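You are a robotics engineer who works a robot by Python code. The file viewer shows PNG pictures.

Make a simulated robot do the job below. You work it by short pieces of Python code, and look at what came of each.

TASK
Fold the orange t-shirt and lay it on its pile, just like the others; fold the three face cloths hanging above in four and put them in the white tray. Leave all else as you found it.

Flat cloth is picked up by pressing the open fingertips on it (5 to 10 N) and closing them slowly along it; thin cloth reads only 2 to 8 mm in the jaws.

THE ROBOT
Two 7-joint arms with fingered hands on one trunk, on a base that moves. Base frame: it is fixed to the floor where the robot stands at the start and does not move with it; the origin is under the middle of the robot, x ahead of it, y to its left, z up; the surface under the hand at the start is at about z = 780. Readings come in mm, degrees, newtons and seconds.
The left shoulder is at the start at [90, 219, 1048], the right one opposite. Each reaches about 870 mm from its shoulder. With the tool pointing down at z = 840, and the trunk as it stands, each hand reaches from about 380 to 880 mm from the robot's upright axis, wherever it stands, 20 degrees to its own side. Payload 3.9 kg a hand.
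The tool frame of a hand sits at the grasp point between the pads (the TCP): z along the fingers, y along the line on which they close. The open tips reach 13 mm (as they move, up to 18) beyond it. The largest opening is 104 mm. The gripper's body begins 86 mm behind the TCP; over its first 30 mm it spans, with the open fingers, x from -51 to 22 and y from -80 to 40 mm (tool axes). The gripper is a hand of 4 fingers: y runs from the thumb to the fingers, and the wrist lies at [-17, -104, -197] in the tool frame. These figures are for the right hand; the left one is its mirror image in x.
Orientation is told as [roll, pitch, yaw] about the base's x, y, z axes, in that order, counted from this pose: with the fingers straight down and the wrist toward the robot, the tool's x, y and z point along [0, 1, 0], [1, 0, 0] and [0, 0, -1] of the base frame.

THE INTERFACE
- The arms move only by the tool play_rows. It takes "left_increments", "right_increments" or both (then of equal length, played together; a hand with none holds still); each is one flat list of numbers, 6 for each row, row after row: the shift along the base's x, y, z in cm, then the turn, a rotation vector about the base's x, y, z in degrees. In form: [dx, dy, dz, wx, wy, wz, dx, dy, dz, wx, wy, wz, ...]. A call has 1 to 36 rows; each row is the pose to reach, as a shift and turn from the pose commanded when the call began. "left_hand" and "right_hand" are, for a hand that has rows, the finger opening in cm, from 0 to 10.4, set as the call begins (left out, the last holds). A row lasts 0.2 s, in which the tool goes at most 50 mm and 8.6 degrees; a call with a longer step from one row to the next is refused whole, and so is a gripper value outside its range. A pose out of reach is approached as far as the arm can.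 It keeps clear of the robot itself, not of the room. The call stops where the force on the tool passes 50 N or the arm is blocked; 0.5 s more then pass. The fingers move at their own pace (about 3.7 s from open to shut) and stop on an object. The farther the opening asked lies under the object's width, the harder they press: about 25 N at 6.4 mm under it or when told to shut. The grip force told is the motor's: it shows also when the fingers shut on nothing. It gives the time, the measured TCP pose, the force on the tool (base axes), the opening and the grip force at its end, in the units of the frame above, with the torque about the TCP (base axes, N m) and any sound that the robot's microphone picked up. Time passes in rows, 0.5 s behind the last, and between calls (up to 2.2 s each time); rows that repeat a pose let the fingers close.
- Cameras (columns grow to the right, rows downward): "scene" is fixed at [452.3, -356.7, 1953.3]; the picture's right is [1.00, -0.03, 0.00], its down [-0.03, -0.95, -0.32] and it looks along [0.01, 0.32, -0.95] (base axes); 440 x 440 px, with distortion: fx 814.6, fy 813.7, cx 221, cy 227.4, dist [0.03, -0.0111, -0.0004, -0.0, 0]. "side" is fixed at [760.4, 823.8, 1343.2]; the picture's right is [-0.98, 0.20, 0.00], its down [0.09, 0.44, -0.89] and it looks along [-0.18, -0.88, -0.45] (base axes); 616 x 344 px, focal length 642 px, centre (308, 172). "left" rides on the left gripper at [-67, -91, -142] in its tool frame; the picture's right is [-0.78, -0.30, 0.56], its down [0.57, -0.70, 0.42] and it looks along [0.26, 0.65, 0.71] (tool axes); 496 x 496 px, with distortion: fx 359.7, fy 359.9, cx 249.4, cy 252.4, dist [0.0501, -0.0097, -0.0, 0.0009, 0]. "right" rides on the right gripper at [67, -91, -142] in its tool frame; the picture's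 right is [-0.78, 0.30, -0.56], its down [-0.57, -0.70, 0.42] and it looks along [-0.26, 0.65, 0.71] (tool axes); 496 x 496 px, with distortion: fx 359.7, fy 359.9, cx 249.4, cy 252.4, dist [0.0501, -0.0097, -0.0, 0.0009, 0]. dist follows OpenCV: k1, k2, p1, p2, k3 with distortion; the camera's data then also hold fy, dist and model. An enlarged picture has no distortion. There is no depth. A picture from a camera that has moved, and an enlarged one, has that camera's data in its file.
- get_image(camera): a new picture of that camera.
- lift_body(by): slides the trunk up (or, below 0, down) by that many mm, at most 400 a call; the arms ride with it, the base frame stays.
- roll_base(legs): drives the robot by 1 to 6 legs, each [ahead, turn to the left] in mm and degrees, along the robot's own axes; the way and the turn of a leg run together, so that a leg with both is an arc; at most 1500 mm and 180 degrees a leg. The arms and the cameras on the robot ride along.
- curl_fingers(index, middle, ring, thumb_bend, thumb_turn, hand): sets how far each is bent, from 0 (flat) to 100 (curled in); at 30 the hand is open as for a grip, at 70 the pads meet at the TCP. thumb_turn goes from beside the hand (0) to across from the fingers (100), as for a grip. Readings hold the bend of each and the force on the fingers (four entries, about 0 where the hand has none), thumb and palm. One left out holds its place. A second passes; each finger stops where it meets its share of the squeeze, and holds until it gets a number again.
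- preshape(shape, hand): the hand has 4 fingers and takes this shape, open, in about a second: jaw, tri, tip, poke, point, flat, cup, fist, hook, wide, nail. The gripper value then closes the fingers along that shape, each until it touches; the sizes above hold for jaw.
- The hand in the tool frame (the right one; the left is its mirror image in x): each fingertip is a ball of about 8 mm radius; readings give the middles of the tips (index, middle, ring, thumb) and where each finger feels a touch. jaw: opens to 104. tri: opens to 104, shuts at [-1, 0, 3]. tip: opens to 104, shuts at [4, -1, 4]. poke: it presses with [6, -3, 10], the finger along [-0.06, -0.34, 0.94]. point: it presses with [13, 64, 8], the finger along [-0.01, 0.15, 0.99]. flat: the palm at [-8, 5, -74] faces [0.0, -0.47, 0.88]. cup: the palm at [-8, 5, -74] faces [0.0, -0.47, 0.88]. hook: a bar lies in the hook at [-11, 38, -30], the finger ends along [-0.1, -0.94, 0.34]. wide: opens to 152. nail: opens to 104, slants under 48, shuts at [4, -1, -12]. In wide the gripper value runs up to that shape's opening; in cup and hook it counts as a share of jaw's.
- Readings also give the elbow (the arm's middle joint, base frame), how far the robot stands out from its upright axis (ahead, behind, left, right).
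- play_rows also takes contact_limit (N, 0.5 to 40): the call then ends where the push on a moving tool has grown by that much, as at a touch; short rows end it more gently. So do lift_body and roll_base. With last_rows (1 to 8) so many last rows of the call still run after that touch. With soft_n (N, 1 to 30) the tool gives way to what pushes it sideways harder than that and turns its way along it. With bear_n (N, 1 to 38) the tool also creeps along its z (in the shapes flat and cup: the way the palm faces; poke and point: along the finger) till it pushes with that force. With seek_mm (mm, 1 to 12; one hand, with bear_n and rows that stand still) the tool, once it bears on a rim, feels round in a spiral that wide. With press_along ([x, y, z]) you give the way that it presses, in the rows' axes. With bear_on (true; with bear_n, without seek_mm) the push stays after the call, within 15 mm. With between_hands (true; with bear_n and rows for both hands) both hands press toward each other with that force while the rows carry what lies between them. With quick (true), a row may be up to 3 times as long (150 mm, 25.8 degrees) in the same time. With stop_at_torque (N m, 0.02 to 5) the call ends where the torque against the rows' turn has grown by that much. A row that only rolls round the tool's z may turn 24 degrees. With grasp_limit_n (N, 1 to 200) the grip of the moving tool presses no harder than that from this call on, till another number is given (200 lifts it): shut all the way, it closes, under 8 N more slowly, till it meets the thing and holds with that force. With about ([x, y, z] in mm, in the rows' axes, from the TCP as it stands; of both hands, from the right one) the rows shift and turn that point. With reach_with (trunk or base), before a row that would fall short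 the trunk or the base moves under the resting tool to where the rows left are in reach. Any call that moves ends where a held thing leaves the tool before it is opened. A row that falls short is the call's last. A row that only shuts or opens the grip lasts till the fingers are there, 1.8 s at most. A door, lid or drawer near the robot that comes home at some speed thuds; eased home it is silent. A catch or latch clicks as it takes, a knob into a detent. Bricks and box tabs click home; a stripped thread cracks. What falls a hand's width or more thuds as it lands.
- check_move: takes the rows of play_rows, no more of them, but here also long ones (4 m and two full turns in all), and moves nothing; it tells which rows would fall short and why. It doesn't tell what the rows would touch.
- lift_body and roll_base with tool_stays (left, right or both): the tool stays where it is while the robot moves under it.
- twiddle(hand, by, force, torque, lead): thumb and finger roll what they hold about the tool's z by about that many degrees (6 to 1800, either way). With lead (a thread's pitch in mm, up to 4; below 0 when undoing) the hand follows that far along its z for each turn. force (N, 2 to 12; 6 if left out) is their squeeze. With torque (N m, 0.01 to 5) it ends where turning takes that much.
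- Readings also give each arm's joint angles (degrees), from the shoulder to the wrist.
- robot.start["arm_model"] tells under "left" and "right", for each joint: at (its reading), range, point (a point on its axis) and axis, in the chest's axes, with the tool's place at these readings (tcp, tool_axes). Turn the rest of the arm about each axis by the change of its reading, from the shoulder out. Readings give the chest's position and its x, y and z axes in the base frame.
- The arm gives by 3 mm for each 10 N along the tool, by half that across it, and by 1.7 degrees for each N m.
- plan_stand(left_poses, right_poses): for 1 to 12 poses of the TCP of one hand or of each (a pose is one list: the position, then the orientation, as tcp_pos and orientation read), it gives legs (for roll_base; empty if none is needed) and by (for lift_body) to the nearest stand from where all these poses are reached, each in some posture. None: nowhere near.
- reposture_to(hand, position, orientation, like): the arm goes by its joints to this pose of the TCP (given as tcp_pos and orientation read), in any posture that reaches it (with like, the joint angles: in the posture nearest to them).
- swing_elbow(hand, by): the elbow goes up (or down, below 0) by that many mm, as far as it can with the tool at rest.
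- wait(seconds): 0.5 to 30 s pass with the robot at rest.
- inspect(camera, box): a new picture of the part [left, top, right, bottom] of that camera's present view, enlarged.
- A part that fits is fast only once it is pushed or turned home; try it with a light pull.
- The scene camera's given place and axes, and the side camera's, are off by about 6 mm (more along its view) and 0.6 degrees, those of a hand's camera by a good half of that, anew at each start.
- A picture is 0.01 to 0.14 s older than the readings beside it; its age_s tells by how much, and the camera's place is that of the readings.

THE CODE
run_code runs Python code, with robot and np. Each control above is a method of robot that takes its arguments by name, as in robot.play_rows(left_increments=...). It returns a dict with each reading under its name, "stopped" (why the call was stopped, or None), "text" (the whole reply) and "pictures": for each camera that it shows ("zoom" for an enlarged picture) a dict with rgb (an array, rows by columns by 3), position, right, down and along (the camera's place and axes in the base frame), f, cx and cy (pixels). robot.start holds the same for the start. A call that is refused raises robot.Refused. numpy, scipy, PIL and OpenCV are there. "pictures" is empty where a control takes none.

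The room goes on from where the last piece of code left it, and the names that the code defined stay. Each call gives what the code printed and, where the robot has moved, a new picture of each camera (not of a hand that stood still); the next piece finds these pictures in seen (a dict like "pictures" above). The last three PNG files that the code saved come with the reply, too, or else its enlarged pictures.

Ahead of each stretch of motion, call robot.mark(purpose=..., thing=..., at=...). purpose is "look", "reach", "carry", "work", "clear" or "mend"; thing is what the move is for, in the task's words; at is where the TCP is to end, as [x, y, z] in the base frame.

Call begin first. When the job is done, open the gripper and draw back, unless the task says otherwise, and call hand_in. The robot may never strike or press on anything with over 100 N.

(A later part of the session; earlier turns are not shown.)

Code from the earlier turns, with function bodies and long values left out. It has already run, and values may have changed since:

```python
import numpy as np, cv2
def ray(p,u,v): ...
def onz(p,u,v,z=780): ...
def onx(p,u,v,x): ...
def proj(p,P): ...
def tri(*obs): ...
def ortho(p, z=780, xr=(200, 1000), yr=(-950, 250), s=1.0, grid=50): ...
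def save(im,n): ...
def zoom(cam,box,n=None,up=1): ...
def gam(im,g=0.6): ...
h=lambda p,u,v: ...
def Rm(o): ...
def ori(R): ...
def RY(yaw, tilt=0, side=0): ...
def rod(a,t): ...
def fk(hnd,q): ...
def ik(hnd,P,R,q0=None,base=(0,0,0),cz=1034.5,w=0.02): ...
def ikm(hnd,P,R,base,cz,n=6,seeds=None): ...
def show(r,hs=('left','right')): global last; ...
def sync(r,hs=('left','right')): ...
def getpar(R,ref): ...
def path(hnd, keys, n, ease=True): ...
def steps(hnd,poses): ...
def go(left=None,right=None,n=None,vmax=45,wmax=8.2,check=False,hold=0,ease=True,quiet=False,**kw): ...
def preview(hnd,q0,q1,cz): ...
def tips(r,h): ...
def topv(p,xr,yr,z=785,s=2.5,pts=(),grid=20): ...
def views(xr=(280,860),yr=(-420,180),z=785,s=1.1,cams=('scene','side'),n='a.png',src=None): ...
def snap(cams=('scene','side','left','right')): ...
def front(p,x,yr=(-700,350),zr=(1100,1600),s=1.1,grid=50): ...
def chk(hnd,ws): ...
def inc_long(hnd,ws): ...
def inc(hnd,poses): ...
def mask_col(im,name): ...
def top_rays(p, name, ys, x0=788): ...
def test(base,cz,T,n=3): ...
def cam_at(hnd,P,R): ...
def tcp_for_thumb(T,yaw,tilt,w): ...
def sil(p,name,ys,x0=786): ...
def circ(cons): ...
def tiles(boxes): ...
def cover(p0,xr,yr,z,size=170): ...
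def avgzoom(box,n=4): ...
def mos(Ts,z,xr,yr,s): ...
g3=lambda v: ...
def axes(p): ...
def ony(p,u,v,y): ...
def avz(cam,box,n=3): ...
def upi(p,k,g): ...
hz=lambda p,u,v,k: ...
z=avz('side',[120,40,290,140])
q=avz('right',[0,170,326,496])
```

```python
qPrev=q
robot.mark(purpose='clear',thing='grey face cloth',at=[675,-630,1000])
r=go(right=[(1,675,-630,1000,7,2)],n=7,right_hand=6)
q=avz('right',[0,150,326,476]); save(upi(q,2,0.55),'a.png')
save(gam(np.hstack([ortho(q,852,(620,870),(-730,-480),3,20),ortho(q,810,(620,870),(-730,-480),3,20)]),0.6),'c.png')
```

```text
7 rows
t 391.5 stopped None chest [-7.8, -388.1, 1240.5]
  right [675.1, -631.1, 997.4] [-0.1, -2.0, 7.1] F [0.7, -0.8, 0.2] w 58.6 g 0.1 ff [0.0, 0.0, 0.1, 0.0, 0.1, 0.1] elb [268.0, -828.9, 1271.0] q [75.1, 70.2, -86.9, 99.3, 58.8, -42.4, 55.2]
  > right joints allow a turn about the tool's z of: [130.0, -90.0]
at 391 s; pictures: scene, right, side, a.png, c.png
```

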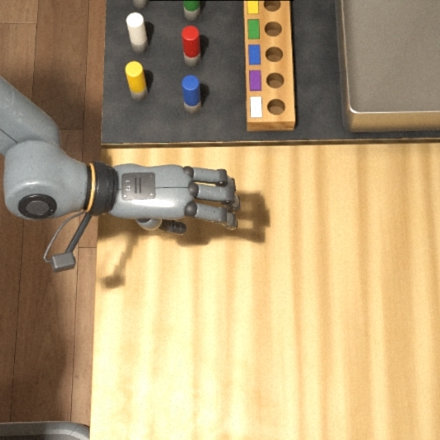

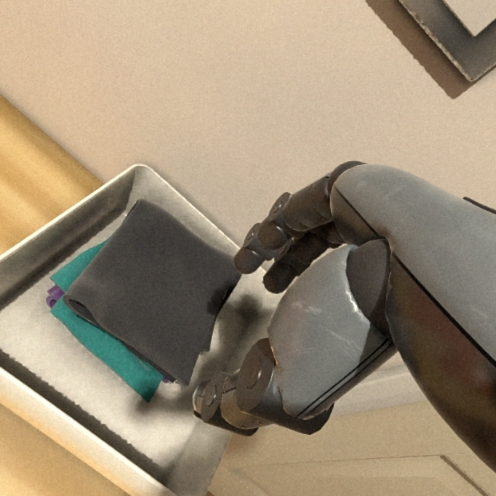

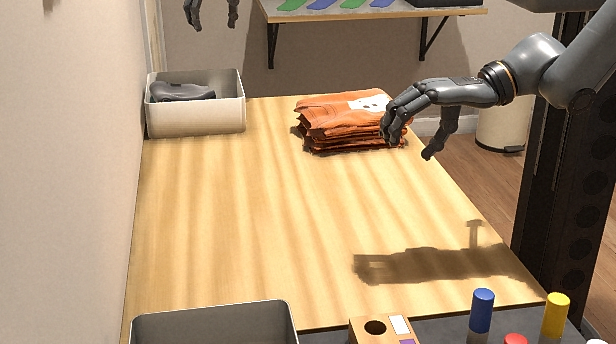

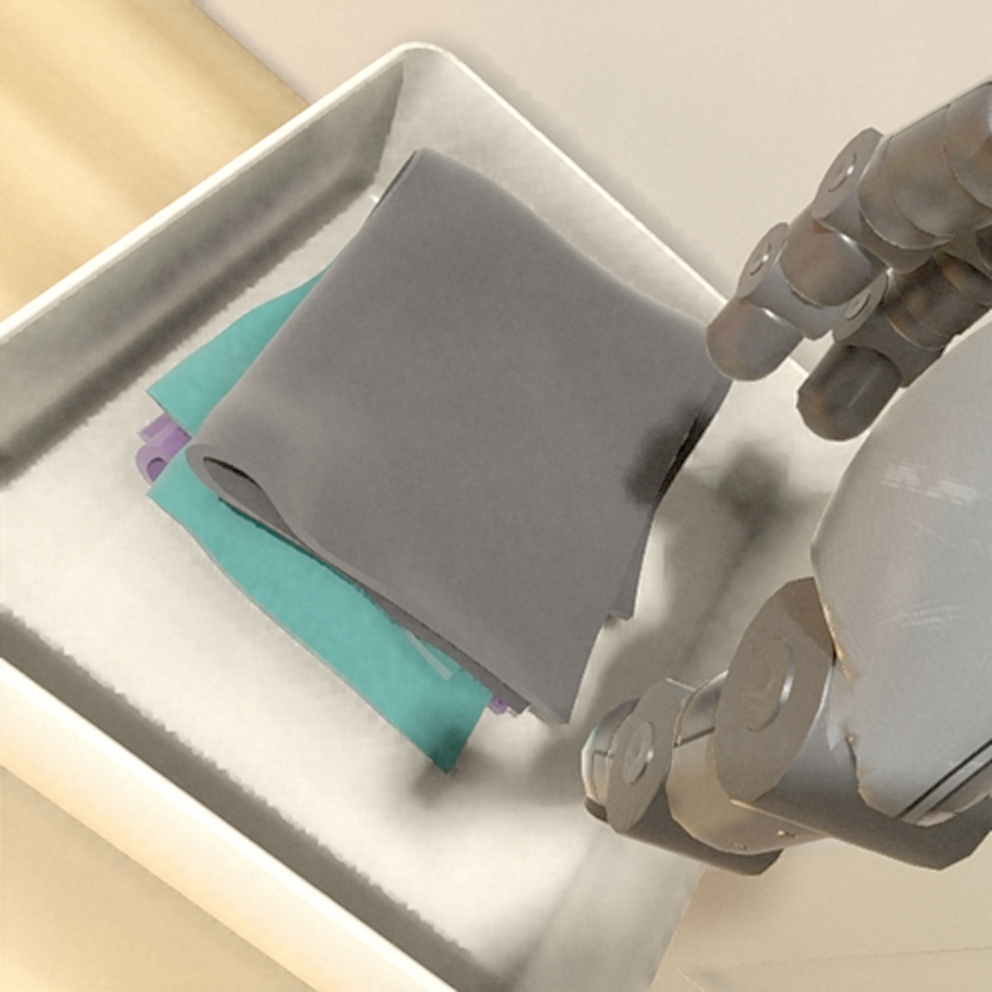

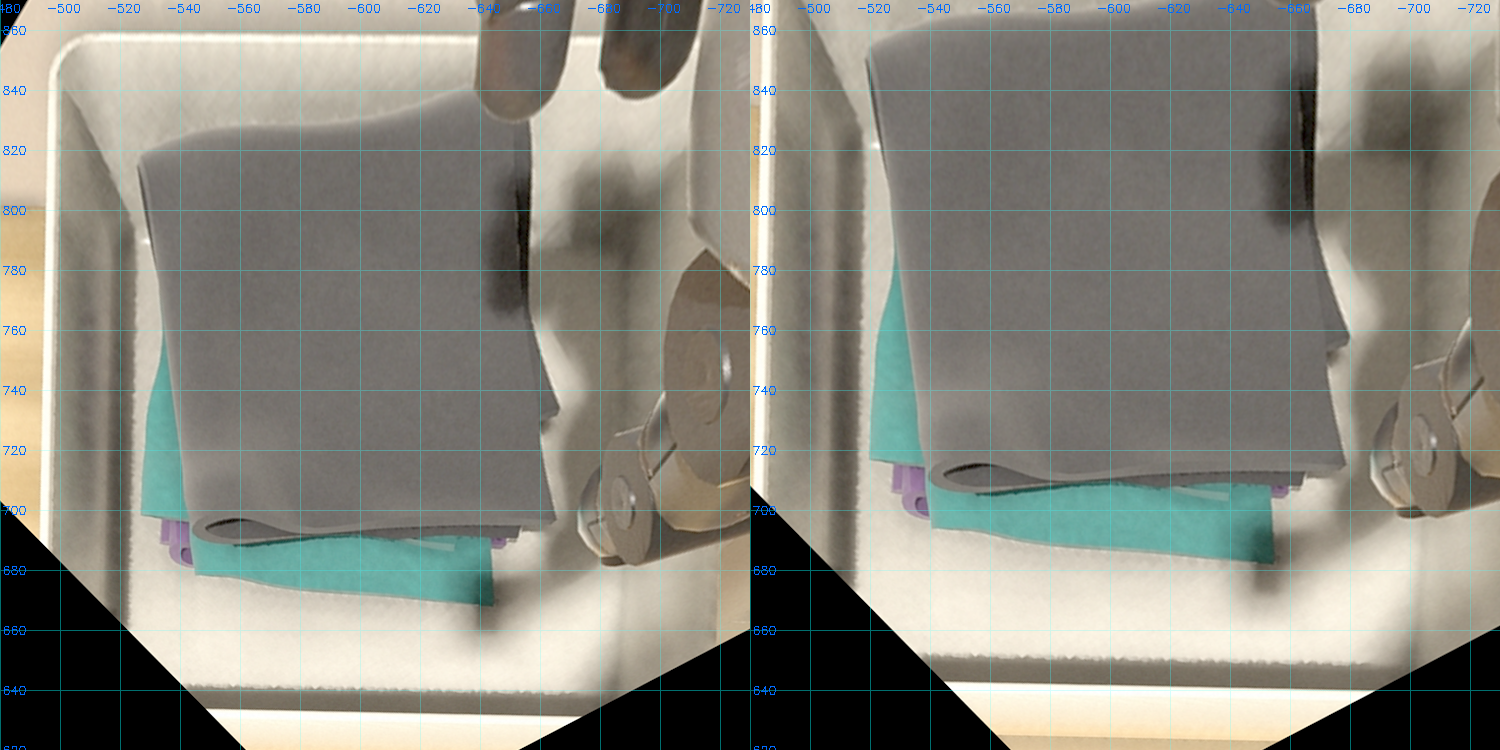

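```python
robot.mark(purpose='clear',thing='grey face cloth',at=[545,-635,1020])
r=go(right=[(1,545,-635,1020,4,12)],n=6)
z=avz('side',[130,40,440,190]); save(upi(z,2.5,0.8),'b.png')
q=avz('right',[0,140,340,480]); save(upi(q,2,0.7),'a.png')
```

```text
6 rows
t 393.2 stopped None chest [-8.1, -388.3, 1240.5]
  right [545.1, -635.3, 1018.6] [-0.3, -12.1, 3.8] F [0.3, -0.3, 0.2] w 58.6 g 0.1 ff [0.1, 0.0, 0.0, 0.0, 0.0, 0.0] elb [155.9, -886.0, 1290.9] q [60.0, 94.3, -81.7, 133.0, 24.7, -44.1, 84.3]
  > right joints allow a turn about the tool's z of: [110.0, -30.0]
at 393 s; pictures: scene, right, side, b.png, a.png
```

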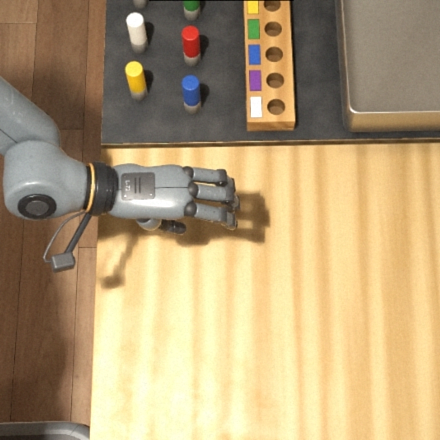

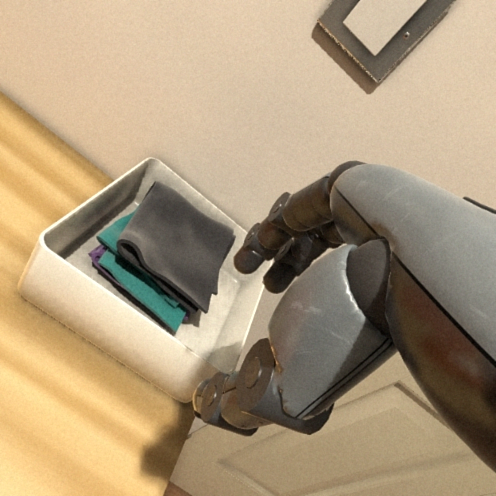

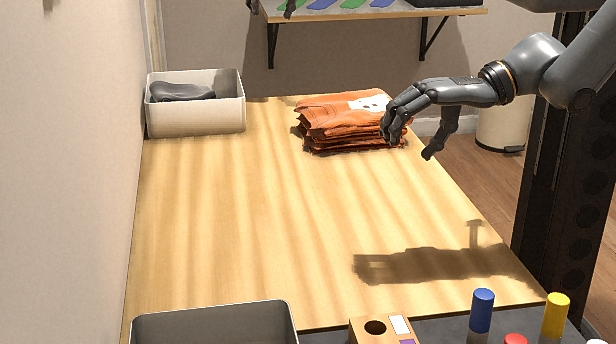

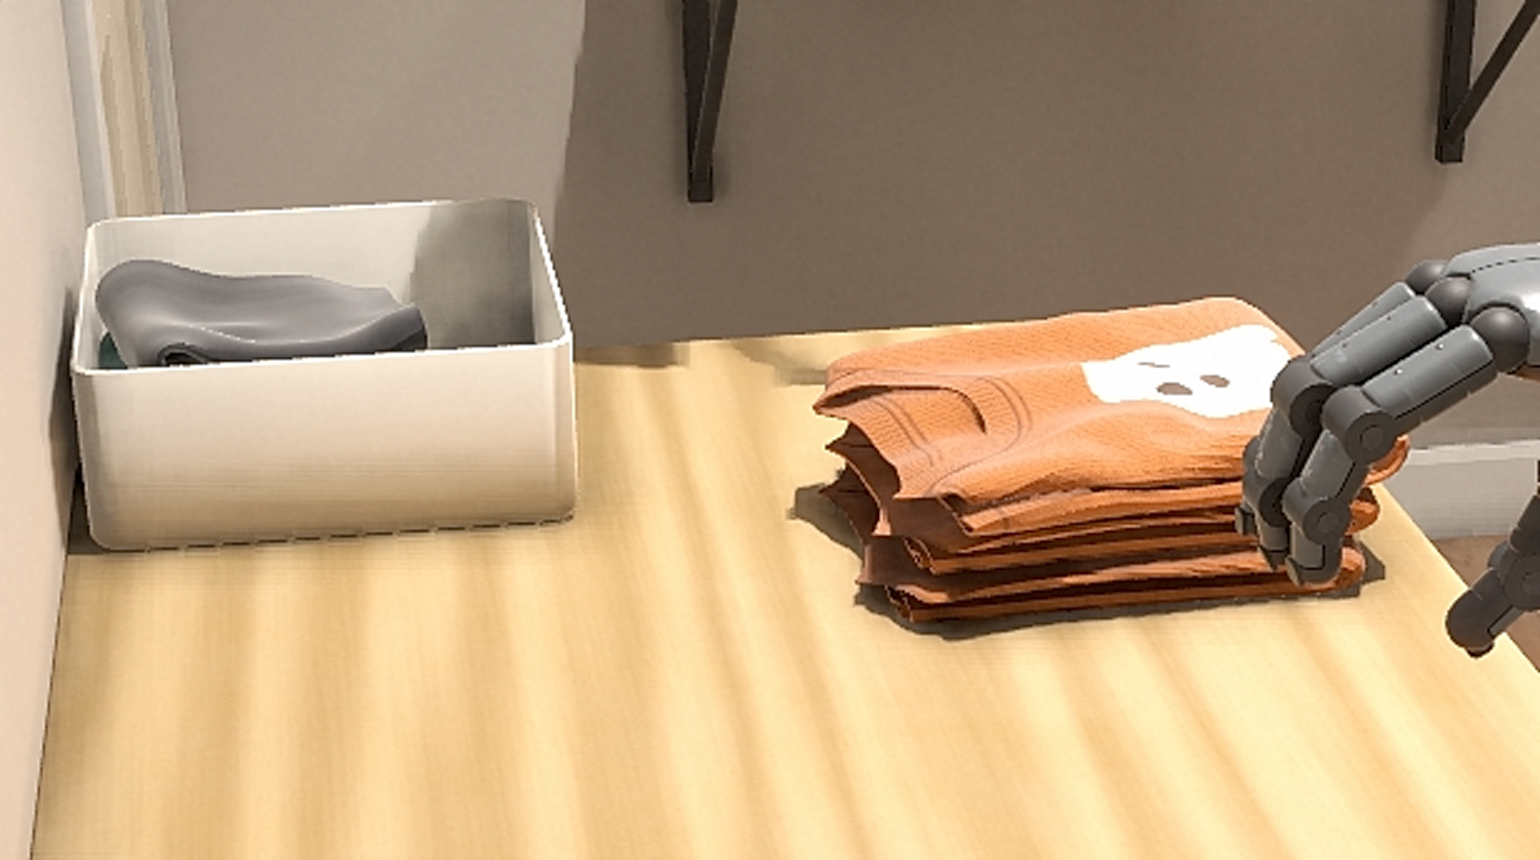

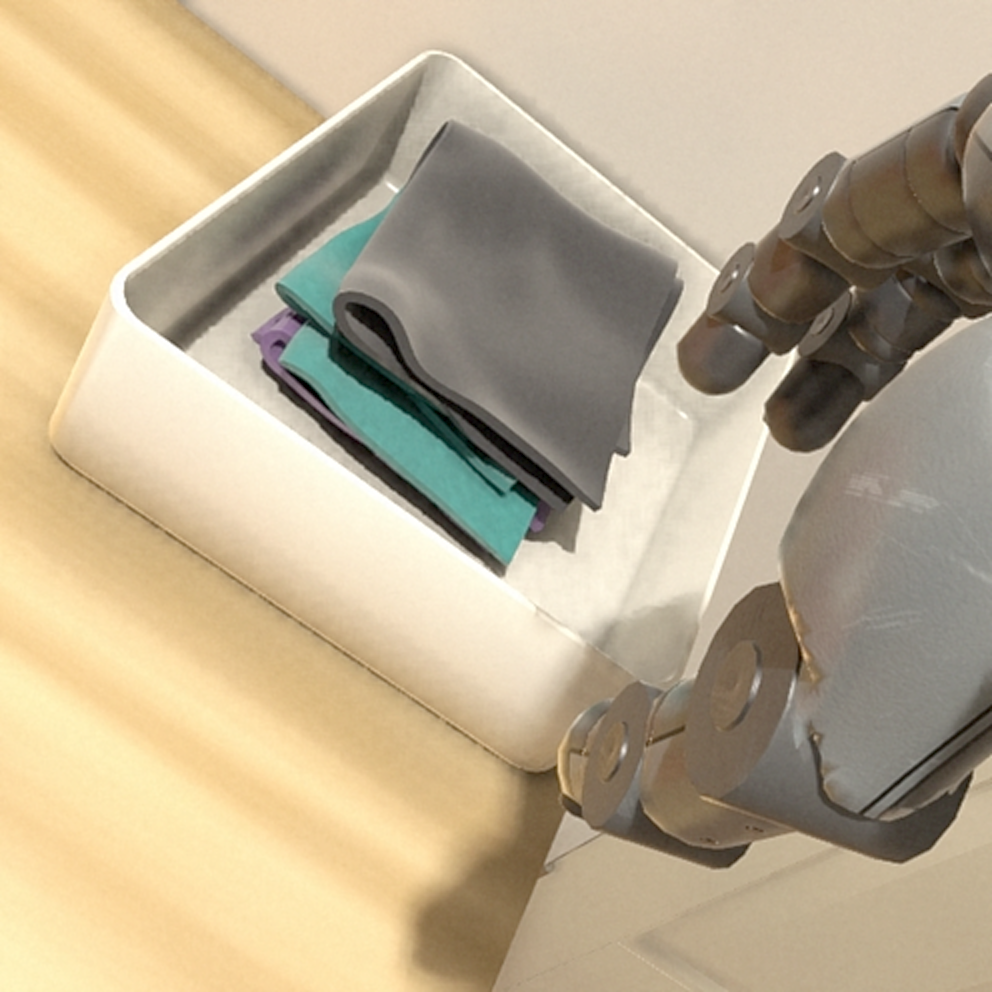

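Request:
hand_in()

```text
Handed in.
```

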